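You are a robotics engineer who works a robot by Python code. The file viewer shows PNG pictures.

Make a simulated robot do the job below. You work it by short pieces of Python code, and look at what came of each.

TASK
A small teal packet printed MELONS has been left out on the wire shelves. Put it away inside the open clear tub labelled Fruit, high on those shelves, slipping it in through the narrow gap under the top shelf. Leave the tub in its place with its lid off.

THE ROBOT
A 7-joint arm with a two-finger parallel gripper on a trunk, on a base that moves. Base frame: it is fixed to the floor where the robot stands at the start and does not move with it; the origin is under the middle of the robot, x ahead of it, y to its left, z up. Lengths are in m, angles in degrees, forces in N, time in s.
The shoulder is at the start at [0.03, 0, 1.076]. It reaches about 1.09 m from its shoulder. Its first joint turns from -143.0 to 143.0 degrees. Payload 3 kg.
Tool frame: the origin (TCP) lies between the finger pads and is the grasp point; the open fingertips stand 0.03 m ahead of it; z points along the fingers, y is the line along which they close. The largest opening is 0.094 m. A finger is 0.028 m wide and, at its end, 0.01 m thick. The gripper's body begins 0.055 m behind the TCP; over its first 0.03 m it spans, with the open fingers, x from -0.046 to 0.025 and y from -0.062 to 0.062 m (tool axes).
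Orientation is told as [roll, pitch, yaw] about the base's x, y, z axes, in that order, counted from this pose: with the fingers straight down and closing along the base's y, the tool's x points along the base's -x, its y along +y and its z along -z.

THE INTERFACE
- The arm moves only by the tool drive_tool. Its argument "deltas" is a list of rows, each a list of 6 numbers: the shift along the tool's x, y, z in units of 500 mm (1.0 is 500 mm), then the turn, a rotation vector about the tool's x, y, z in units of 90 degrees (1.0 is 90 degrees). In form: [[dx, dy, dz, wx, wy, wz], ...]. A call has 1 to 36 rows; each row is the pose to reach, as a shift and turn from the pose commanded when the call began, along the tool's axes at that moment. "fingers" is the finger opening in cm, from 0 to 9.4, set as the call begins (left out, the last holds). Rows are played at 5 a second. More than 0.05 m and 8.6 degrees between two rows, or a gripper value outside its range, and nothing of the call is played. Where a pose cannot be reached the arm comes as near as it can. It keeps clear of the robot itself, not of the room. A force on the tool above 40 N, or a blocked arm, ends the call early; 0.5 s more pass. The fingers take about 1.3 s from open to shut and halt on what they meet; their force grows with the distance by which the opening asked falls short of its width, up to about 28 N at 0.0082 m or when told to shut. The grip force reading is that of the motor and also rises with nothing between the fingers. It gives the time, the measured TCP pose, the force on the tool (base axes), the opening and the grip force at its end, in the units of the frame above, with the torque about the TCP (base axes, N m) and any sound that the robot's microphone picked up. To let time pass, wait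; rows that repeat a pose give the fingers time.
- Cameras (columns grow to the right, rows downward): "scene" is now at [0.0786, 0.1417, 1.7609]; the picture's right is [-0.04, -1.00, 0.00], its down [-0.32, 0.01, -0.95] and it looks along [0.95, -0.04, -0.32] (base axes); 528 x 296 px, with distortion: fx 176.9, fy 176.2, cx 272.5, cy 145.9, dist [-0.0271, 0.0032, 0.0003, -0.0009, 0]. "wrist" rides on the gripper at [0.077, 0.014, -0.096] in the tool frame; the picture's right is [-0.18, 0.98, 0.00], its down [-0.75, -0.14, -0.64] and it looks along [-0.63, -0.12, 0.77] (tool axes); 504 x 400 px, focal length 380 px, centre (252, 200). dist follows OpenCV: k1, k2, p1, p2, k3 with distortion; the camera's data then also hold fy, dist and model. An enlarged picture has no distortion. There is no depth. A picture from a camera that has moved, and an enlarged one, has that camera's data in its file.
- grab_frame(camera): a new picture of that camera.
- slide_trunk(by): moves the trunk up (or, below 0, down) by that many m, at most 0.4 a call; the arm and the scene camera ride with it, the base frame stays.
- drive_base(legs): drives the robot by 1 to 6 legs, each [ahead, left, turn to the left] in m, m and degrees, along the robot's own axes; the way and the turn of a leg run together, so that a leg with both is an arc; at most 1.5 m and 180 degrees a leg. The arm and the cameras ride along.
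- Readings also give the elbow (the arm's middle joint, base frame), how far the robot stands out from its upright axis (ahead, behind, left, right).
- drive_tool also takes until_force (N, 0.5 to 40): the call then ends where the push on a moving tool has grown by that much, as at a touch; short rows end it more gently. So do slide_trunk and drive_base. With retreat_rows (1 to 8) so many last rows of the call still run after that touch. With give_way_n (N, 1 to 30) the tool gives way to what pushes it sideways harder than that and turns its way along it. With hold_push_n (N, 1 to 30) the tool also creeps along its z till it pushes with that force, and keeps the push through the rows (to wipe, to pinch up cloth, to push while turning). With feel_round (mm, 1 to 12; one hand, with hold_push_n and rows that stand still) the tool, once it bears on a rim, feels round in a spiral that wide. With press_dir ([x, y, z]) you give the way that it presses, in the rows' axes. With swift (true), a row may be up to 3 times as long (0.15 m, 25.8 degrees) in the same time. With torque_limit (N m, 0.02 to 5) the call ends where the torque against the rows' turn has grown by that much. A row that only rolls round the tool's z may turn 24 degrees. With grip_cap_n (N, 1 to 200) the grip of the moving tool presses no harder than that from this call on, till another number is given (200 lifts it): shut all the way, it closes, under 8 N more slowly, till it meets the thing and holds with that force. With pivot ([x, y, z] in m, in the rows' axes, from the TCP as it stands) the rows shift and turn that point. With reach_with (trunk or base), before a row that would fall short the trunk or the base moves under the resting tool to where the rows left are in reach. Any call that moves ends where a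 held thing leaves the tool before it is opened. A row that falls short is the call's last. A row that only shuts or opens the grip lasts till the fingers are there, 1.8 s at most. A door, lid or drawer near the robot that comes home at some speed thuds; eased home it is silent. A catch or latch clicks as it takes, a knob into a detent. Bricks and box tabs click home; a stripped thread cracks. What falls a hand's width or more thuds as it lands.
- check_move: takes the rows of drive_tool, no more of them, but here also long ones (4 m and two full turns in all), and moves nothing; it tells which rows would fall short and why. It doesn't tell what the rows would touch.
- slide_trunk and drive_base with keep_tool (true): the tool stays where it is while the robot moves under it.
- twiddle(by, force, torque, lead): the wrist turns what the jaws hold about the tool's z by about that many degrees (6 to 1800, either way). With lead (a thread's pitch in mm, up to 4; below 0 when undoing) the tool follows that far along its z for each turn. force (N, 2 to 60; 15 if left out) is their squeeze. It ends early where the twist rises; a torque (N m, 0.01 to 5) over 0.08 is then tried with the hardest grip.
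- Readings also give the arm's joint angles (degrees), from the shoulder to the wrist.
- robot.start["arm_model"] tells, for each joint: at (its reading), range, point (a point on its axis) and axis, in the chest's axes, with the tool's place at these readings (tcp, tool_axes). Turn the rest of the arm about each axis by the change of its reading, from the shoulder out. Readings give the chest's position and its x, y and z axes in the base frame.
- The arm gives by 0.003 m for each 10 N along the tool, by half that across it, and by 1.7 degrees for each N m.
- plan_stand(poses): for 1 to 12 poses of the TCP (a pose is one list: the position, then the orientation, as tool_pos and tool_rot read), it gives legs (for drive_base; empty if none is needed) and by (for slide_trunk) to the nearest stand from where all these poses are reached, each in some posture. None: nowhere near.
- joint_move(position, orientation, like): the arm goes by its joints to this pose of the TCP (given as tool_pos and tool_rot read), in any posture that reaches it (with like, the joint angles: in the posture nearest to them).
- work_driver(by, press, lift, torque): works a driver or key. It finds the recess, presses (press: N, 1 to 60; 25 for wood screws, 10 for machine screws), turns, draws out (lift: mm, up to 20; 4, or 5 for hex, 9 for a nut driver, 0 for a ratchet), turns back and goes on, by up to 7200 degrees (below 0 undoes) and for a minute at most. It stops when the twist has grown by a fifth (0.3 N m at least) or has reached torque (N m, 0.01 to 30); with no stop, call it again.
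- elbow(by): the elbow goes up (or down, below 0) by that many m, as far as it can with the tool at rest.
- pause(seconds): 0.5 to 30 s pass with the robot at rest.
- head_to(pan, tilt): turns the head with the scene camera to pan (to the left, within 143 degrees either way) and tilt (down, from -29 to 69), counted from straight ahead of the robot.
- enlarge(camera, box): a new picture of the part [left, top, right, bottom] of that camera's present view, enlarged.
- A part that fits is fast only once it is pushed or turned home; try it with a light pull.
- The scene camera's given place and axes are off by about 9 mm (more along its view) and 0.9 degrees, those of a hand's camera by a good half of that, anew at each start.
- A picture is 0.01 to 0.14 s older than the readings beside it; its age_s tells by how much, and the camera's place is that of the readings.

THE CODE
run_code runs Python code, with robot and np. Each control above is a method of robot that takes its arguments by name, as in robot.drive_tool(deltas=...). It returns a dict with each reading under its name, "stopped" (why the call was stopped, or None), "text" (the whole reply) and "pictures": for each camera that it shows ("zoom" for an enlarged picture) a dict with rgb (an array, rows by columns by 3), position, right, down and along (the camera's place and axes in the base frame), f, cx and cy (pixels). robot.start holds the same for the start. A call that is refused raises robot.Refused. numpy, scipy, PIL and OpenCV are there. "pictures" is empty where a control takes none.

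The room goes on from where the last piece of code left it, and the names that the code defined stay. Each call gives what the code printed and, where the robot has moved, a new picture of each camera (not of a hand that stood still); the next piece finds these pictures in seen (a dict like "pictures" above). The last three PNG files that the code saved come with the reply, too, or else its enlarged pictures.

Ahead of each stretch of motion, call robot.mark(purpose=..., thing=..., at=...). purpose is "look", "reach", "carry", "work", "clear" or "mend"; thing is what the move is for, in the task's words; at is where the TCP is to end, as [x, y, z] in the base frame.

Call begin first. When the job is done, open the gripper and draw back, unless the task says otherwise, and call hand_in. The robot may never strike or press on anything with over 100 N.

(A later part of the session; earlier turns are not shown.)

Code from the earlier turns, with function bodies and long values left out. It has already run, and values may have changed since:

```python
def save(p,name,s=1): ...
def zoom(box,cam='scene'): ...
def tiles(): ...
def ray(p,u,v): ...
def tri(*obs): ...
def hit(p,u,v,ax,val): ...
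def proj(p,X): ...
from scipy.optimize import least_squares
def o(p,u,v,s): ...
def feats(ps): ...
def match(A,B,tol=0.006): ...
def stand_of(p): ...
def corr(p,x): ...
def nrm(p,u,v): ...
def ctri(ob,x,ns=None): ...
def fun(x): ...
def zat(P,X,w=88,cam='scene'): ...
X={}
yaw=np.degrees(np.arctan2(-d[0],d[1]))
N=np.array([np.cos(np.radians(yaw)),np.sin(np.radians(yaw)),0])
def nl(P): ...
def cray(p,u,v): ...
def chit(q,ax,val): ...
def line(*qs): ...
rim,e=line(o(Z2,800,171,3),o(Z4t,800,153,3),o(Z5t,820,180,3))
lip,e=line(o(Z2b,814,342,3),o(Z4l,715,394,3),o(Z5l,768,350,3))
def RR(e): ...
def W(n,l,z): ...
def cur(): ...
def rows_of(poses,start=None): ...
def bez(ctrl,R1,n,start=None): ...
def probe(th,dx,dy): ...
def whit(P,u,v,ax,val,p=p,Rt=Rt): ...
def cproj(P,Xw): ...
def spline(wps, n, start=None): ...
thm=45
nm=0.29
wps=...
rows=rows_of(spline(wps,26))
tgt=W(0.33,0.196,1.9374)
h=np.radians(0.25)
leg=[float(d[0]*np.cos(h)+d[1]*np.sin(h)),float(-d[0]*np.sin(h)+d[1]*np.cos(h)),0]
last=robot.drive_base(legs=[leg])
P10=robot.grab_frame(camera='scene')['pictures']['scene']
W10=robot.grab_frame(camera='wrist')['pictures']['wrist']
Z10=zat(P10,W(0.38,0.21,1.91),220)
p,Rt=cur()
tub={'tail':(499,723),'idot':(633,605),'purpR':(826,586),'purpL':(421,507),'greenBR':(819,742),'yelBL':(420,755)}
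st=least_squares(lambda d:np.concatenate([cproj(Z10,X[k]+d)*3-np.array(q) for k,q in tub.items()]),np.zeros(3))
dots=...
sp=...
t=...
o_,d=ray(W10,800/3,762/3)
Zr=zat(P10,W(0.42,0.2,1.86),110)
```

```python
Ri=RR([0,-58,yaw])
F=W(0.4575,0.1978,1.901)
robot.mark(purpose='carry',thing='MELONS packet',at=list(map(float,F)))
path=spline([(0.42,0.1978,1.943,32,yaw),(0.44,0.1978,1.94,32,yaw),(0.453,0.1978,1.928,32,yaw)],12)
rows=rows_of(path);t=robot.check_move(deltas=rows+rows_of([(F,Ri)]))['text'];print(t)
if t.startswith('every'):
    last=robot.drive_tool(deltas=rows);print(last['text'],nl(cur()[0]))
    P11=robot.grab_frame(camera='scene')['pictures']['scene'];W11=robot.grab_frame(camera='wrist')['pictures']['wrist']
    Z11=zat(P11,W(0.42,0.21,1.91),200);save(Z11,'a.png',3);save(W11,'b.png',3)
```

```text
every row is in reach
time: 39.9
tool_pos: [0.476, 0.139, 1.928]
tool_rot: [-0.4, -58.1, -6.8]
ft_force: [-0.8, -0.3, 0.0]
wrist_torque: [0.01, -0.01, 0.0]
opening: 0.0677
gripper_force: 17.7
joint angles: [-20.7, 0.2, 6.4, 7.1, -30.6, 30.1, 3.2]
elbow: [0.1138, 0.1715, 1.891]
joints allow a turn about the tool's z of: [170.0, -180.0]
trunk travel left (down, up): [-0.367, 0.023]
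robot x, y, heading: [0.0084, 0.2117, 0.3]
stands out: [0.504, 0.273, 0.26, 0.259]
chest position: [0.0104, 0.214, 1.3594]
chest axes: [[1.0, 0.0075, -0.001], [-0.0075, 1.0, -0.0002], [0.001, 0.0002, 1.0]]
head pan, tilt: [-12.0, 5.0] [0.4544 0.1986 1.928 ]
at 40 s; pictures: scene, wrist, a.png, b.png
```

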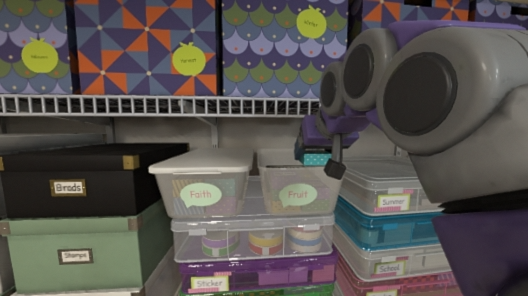

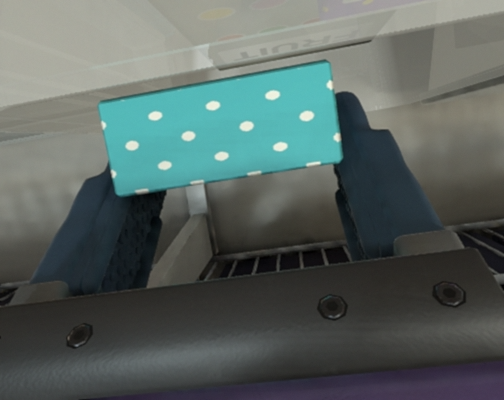

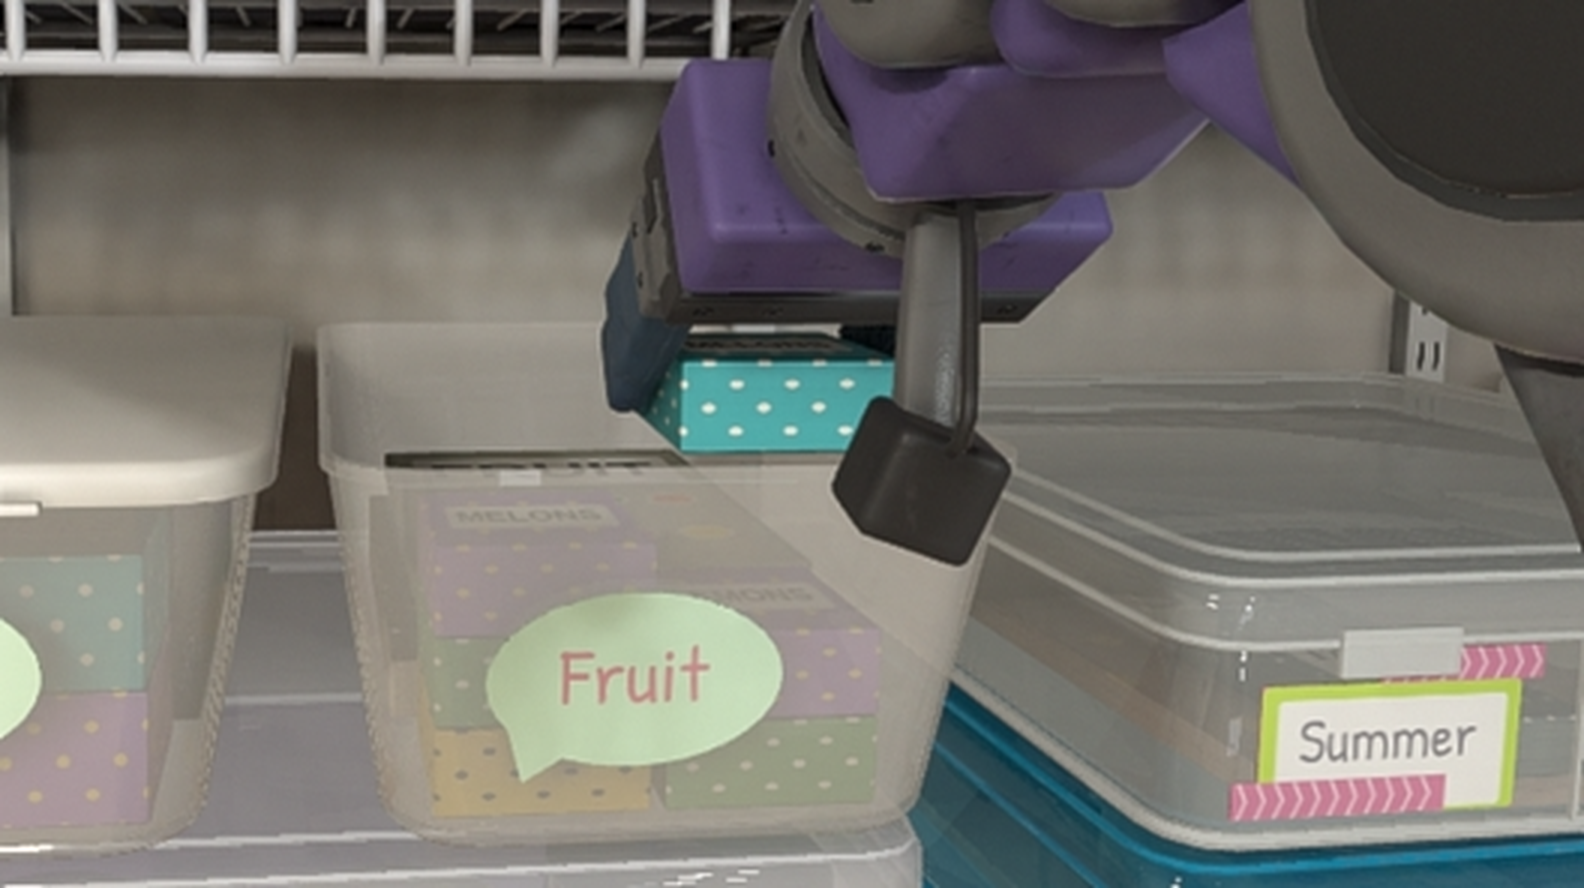

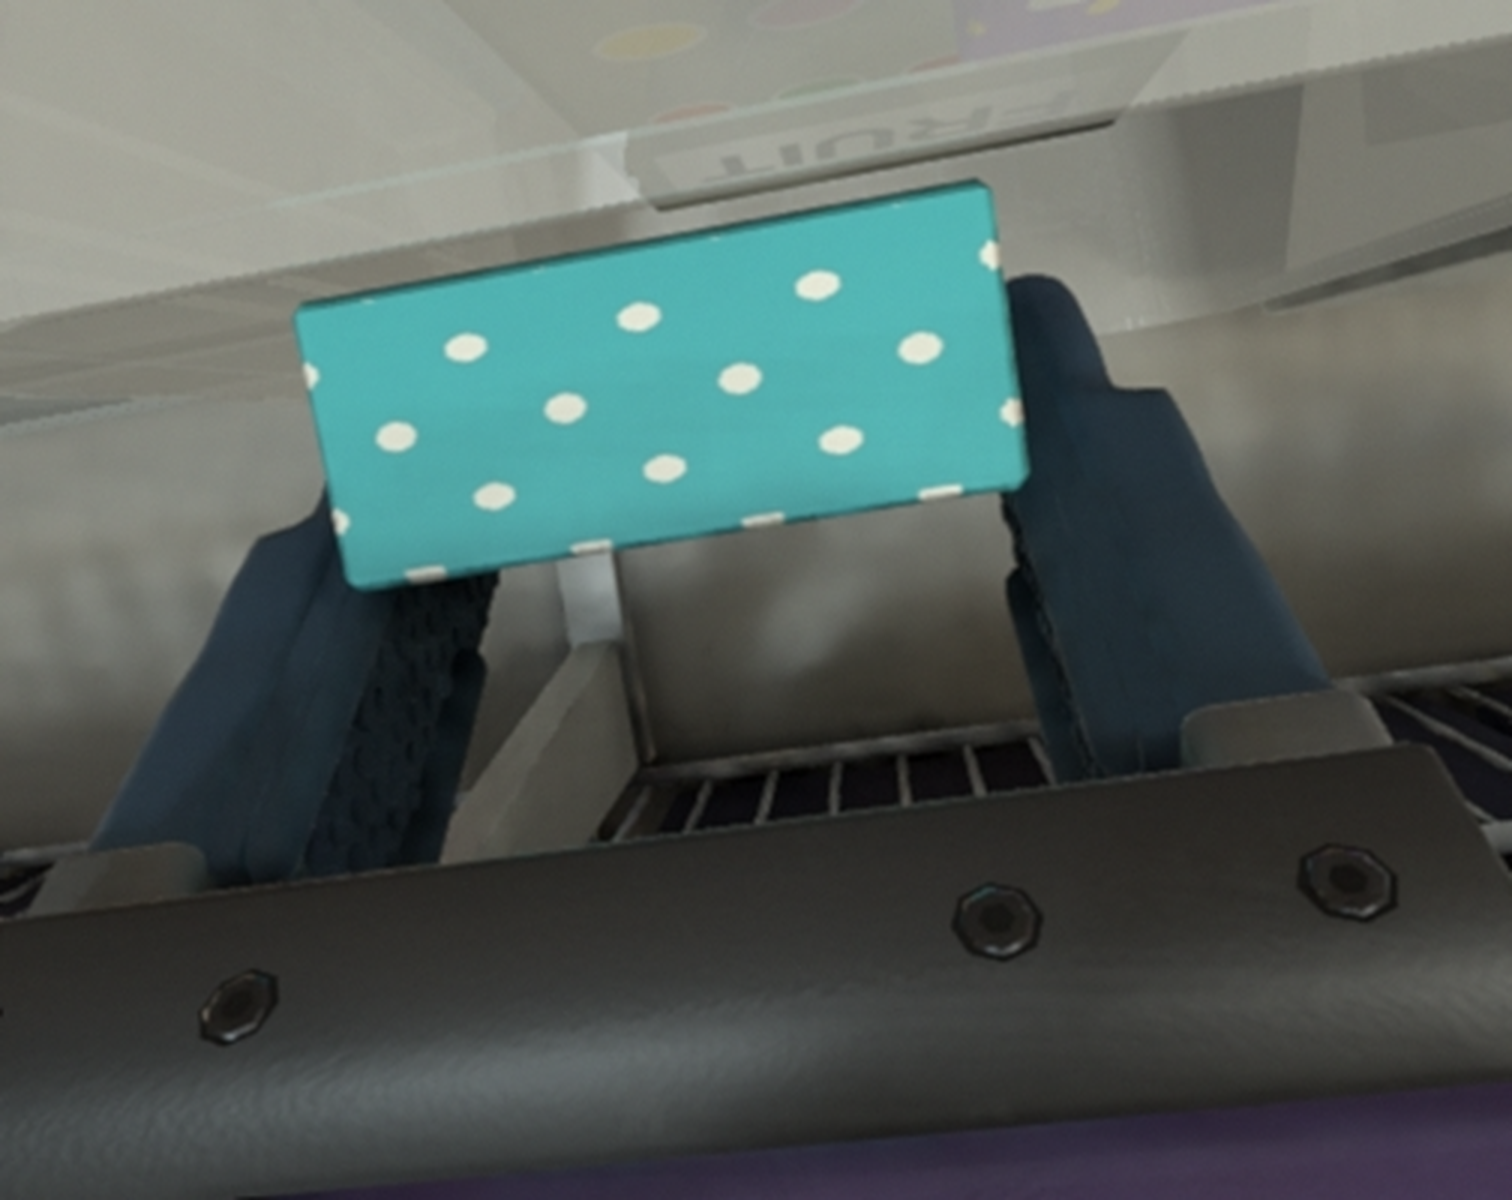

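```python
o_,d=ray(W11,900/3,160/3);print('rim w',nl(o_+d*(0.402-o_@N)/(d@N)))
F=W(0.4575,0.1985,1.902)
p,Rt=cur()
last=robot.drive_tool(deltas=rows_of([(p+(F-p)*a,Rt) for a in (0.2,0.4,0.6,0.8,1)]),until_force=3);print(last['text'],last['stopped'],nl(cur()[0]))
Z12=zat(P11,W(0.42,0.21,1.88),140);save(Z12,'a.png',3)
```

```text
rim w [0.402  0.2156 1.8988]
time: 41.4
tool_pos: [0.4781, 0.1374, 1.9019]
tool_rot: [-0.3, -58.2, -6.8]
ft_force: [-0.2, 0.7, -0.9]
wrist_torque: [0.01, -0.01, -0.02]
opening: 0.0677
gripper_force: 17.0
joint angles: [-18.9, -1.5, 6.9, 10.7, -31.0, 27.4, 6.9]
elbow: [0.0991, 0.1609, 1.8856]
joints allow a turn about the tool's z of: [170.0, -190.0]
trunk travel left (down, up): [-0.367, 0.023]
robot x, y, heading: [0.0084, 0.2117, 0.3]
stands out: [0.507, 0.274, 0.26, 0.26]
chest position: [0.0102, 0.214, 1.3594]
chest axes: [[1.0, 0.0075, -0.0009], [-0.0075, 1.0, -0.0001], [0.0009, 0.0001, 1.0]]
head pan, tilt: [-12.0, 5.0] None [0.4566 0.1973 1.9019]
at 41 s; pictures: scene, wrist, a.png
```

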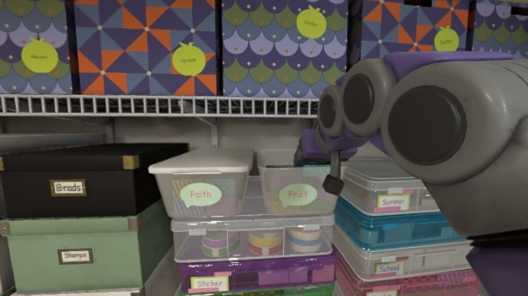

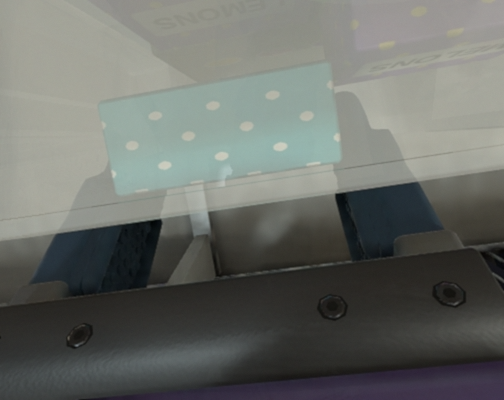

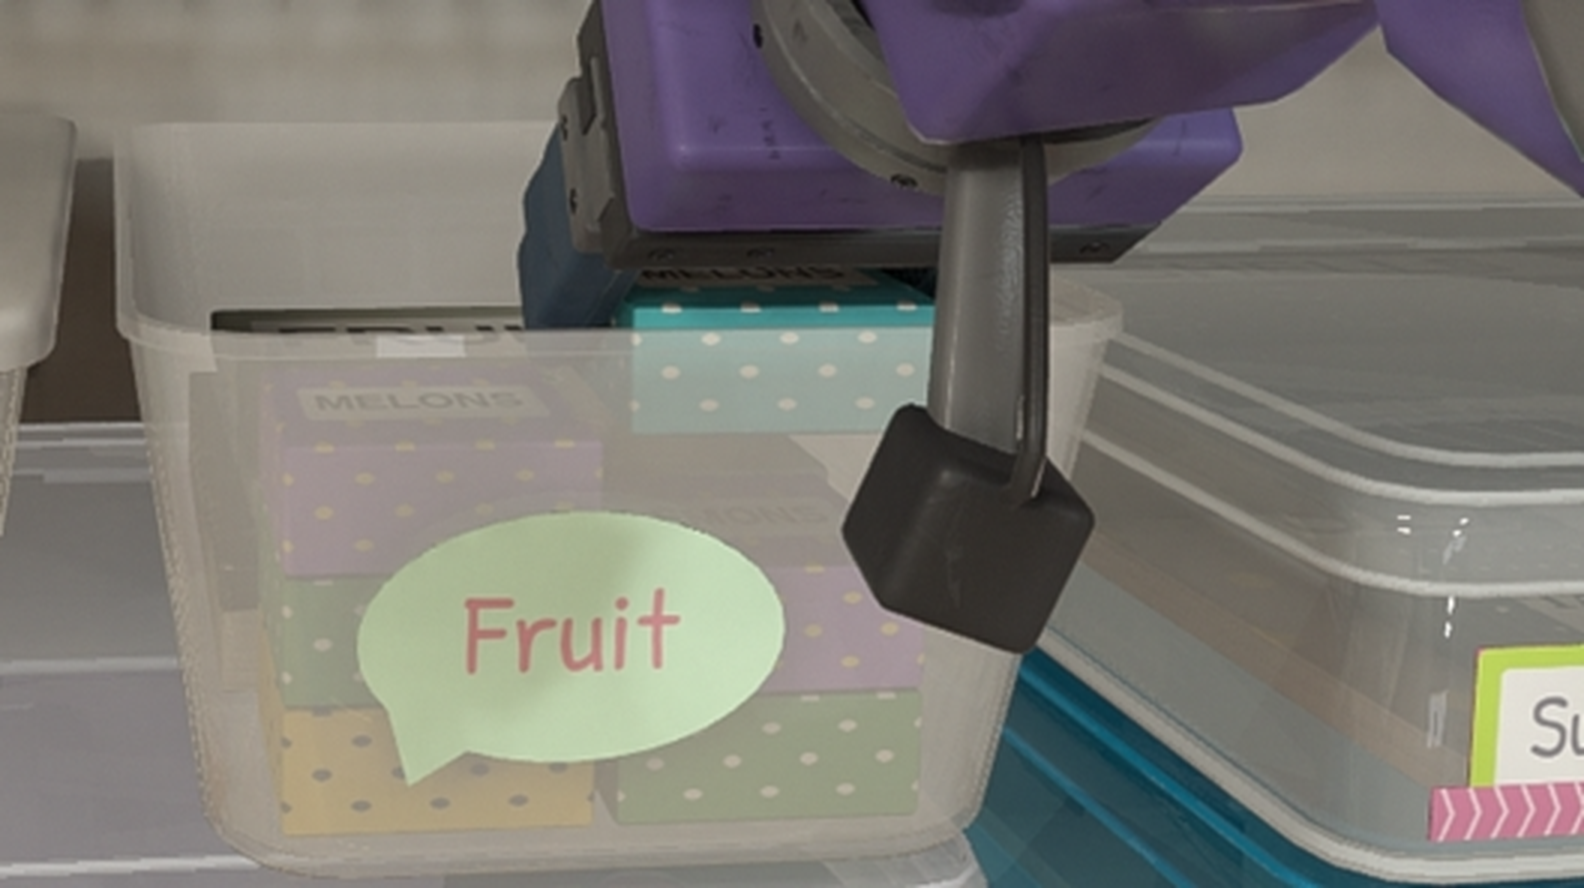

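```python
E=W(0.31,0.1975,1.945)
robot.mark(purpose='clear',thing='MELONS packet',at=list(map(float,E)))
last=robot.drive_tool(deltas=[[0]*6],fingers=7.5);print(last['text'],last['stopped'])
Z13=zat(P11,W(0.42,0.21,1.88),140);save(Z13,'a.png',3)
```

```text
time: 42.0
tool_pos: [0.4768, 0.1379, 1.901]
tool_rot: [-0.5, -58.1, -6.8]
ft_force: [-0.3, -1.0, -0.2]
mean force: [0.06, -0.1, -0.19]
wrist_torque: [0.01, 0.02, -0.03]
opening: 0.0753
gripper_force: 0.0
joint angles: [-18.9, -1.5, 6.9, 10.7, -30.9, 27.4, 6.9]
elbow: [0.097, 0.1611, 1.8848]
joints allow a turn about the tool's z of: [170.0, -190.0]
trunk travel left (down, up): [-0.367, 0.023]
robot x, y, heading: [0.0084, 0.2117, 0.3]
stands out: [0.507, 0.274, 0.26, 0.26]
chest position: [0.0102, 0.214, 1.3594]
chest axes: [[1.0, 0.0075, -0.0009], [-0.0075, 1.0, -0.0001], [0.0009, 0.0001, 1.0]]
head pan, tilt: [-12.0, 5.0] None
at 42 s; pictures: scene, wrist, a.png
```

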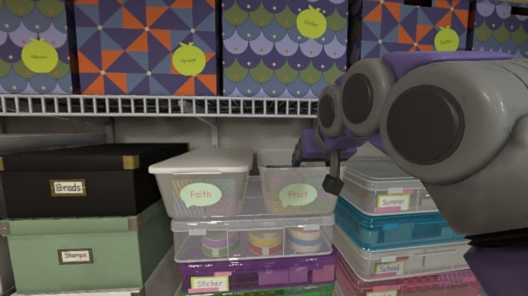

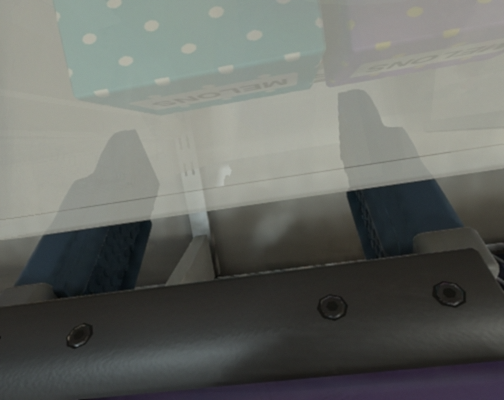

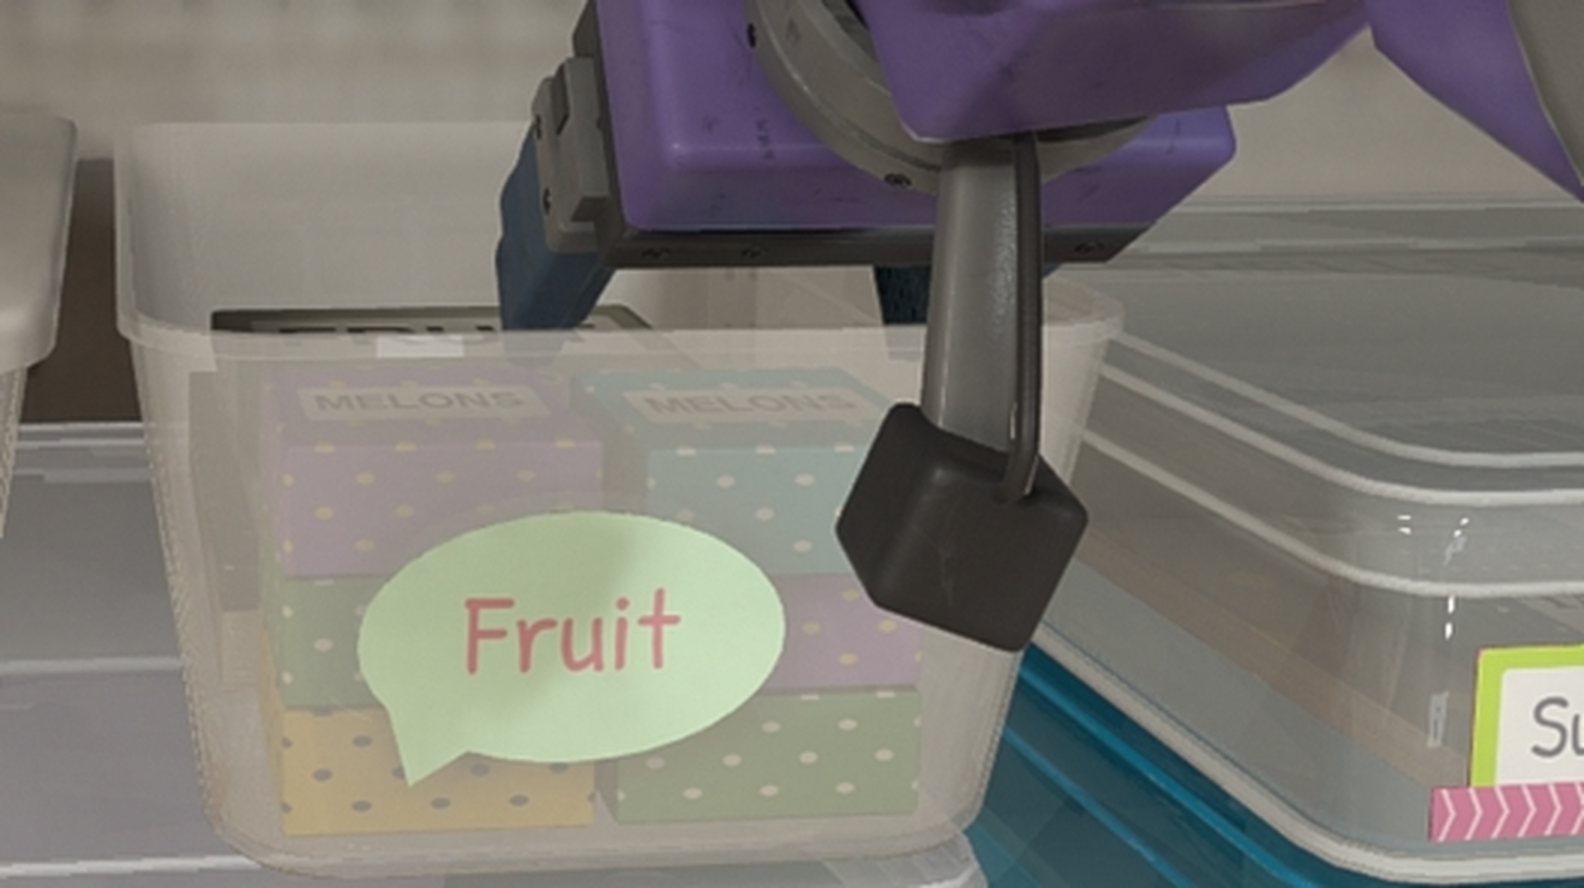

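```python
path=spline([(0.449,0.1977,1.925,32,yaw),(0.425,0.1977,1.941,32,yaw),(0.33,0.1977,1.943,32,yaw)],9)
rows=rows_of(path);t=robot.check_move(deltas=rows)['text'];print(t)
if t.startswith('every'):
    robot.mark(purpose='clear',thing='Fruit tub',at=list(map(float,W(0.33,0.1977,1.943)-[0.15,0,0])))
    last=robot.drive_tool(deltas=rows);print(last['text'],last['stopped'],nl(cur()[0]))
    if last['stopped'] is None:
        last=robot.drive_base(legs=[[-0.15,0,0]]);print(last['text'])
P14=robot.grab_frame(camera='scene')['pictures']['scene'];save(zat(P14,W(0.42,0.23,1.86),140),'a.png',3)
```

```text
every row is in reach
time: 44.9
tool_pos: [0.3555, 0.1551, 1.9431]
tool_rot: [0.5, -57.9, -7.9]
ft_force: [0.3, 0.1, 0.5]
wrist_torque: [-0.02, 0.0, -0.03]
opening: 0.0753
gripper_force: 0.1
joint angles: [-19.9, -4.5, 2.9, 9.7, -27.7, 32.4, 7.8]
elbow: [0.0098, 0.1685, 1.8973]
joints allow a turn about the tool's z of: [170.0, -190.0]
trunk travel left (down, up): [-0.367, 0.023]
robot x, y, heading: [0.0084, 0.2117, 0.3]
stands out: [0.385, 0.274, 0.26, 0.259]
chest position: [0.0097, 0.2123, 1.3592]
chest axes: [[1.0, 0.0075, -0.0005], [-0.0075, 1.0, -0.0002], [0.0005, 0.0002, 1.0]]
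head pan, tilt: [-12.0, 5.0] None [0.3328 0.1992 1.9431]
time: 46.5
tool_pos: [0.2032, 0.1526, 1.9441]
tool_rot: [0.5, -58.0, -8.1]
ft_force: [-1.3, -0.3, -0.3]
wrist_torque: [0.0, -0.01, 0.02]
opening: 0.0753
gripper_force: 0.1
joint angles: [-19.9, -4.5, 2.9, 9.7, -27.7, 32.4, 7.8]
elbow: [-0.1404, 0.1694, 1.8958]
trunk travel left (down, up): [-0.367, 0.023]
robot x, y, heading: [-0.1423, 0.2132, 0.1]
stands out: [0.384, 0.276, 0.259, 0.259]
chest position: [-0.1429, 0.2104, 1.3601]
chest axes: [[1.0, 0.0053, 0.0001], [-0.0053, 1.0, -0.0001], [-0.0001, 0.0001, 1.0]]
head pan, tilt: [-12.0, 5.0]
at 47 s; pictures: scene, wrist, a.png
```

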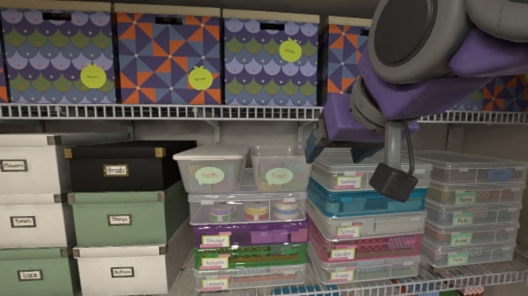

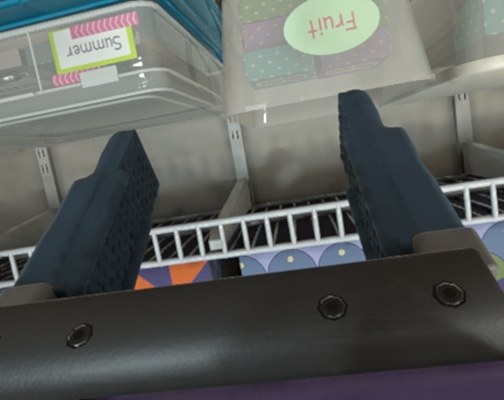

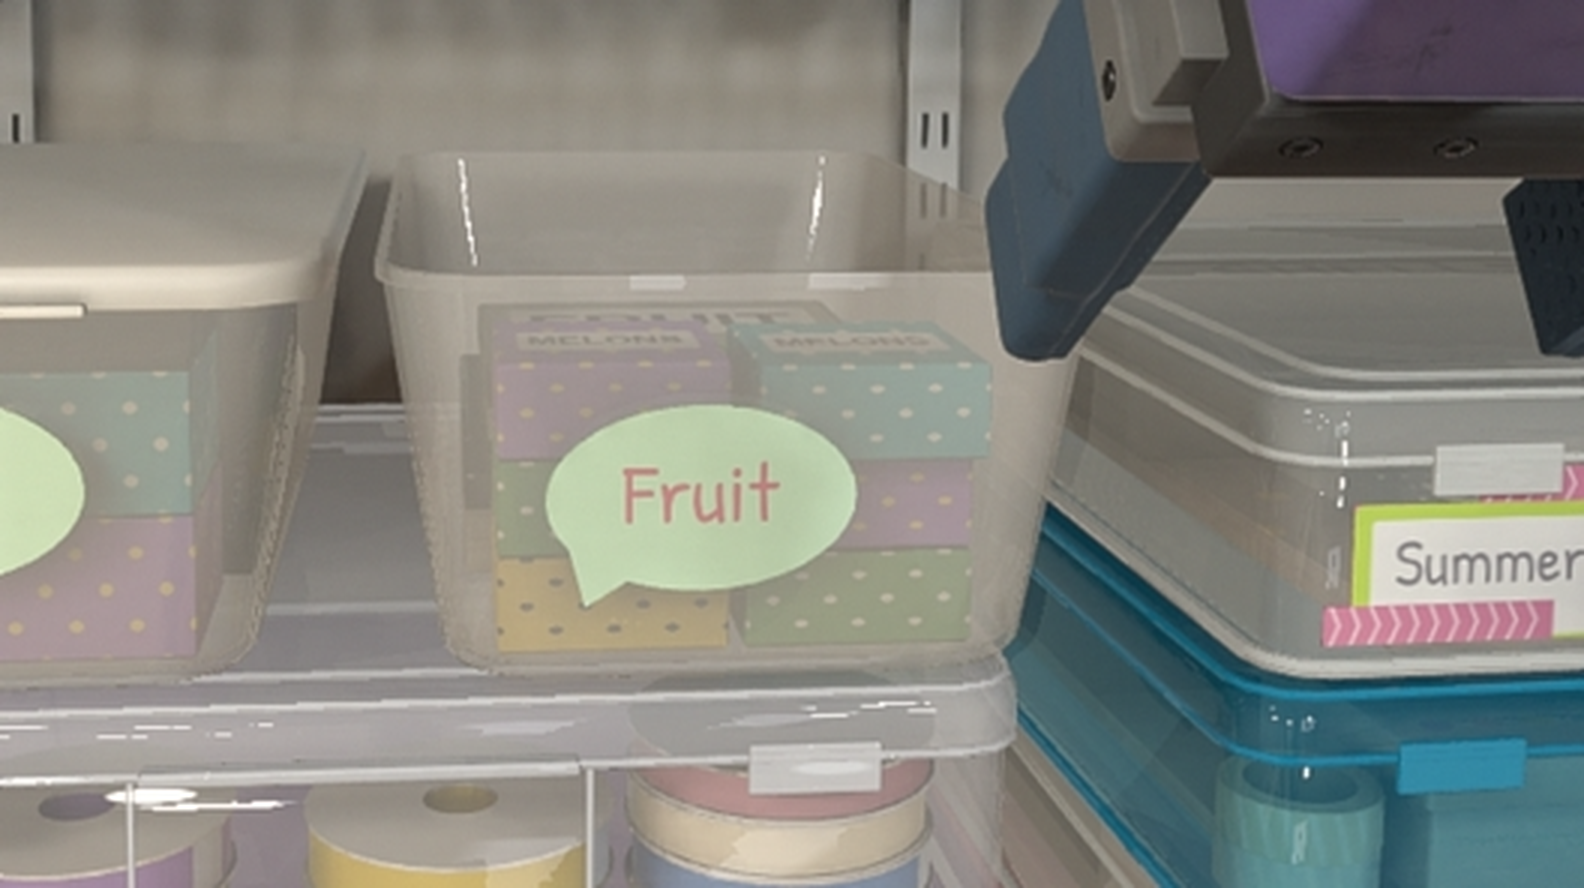

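Request:
hand_in()

```text
Handed in.
```

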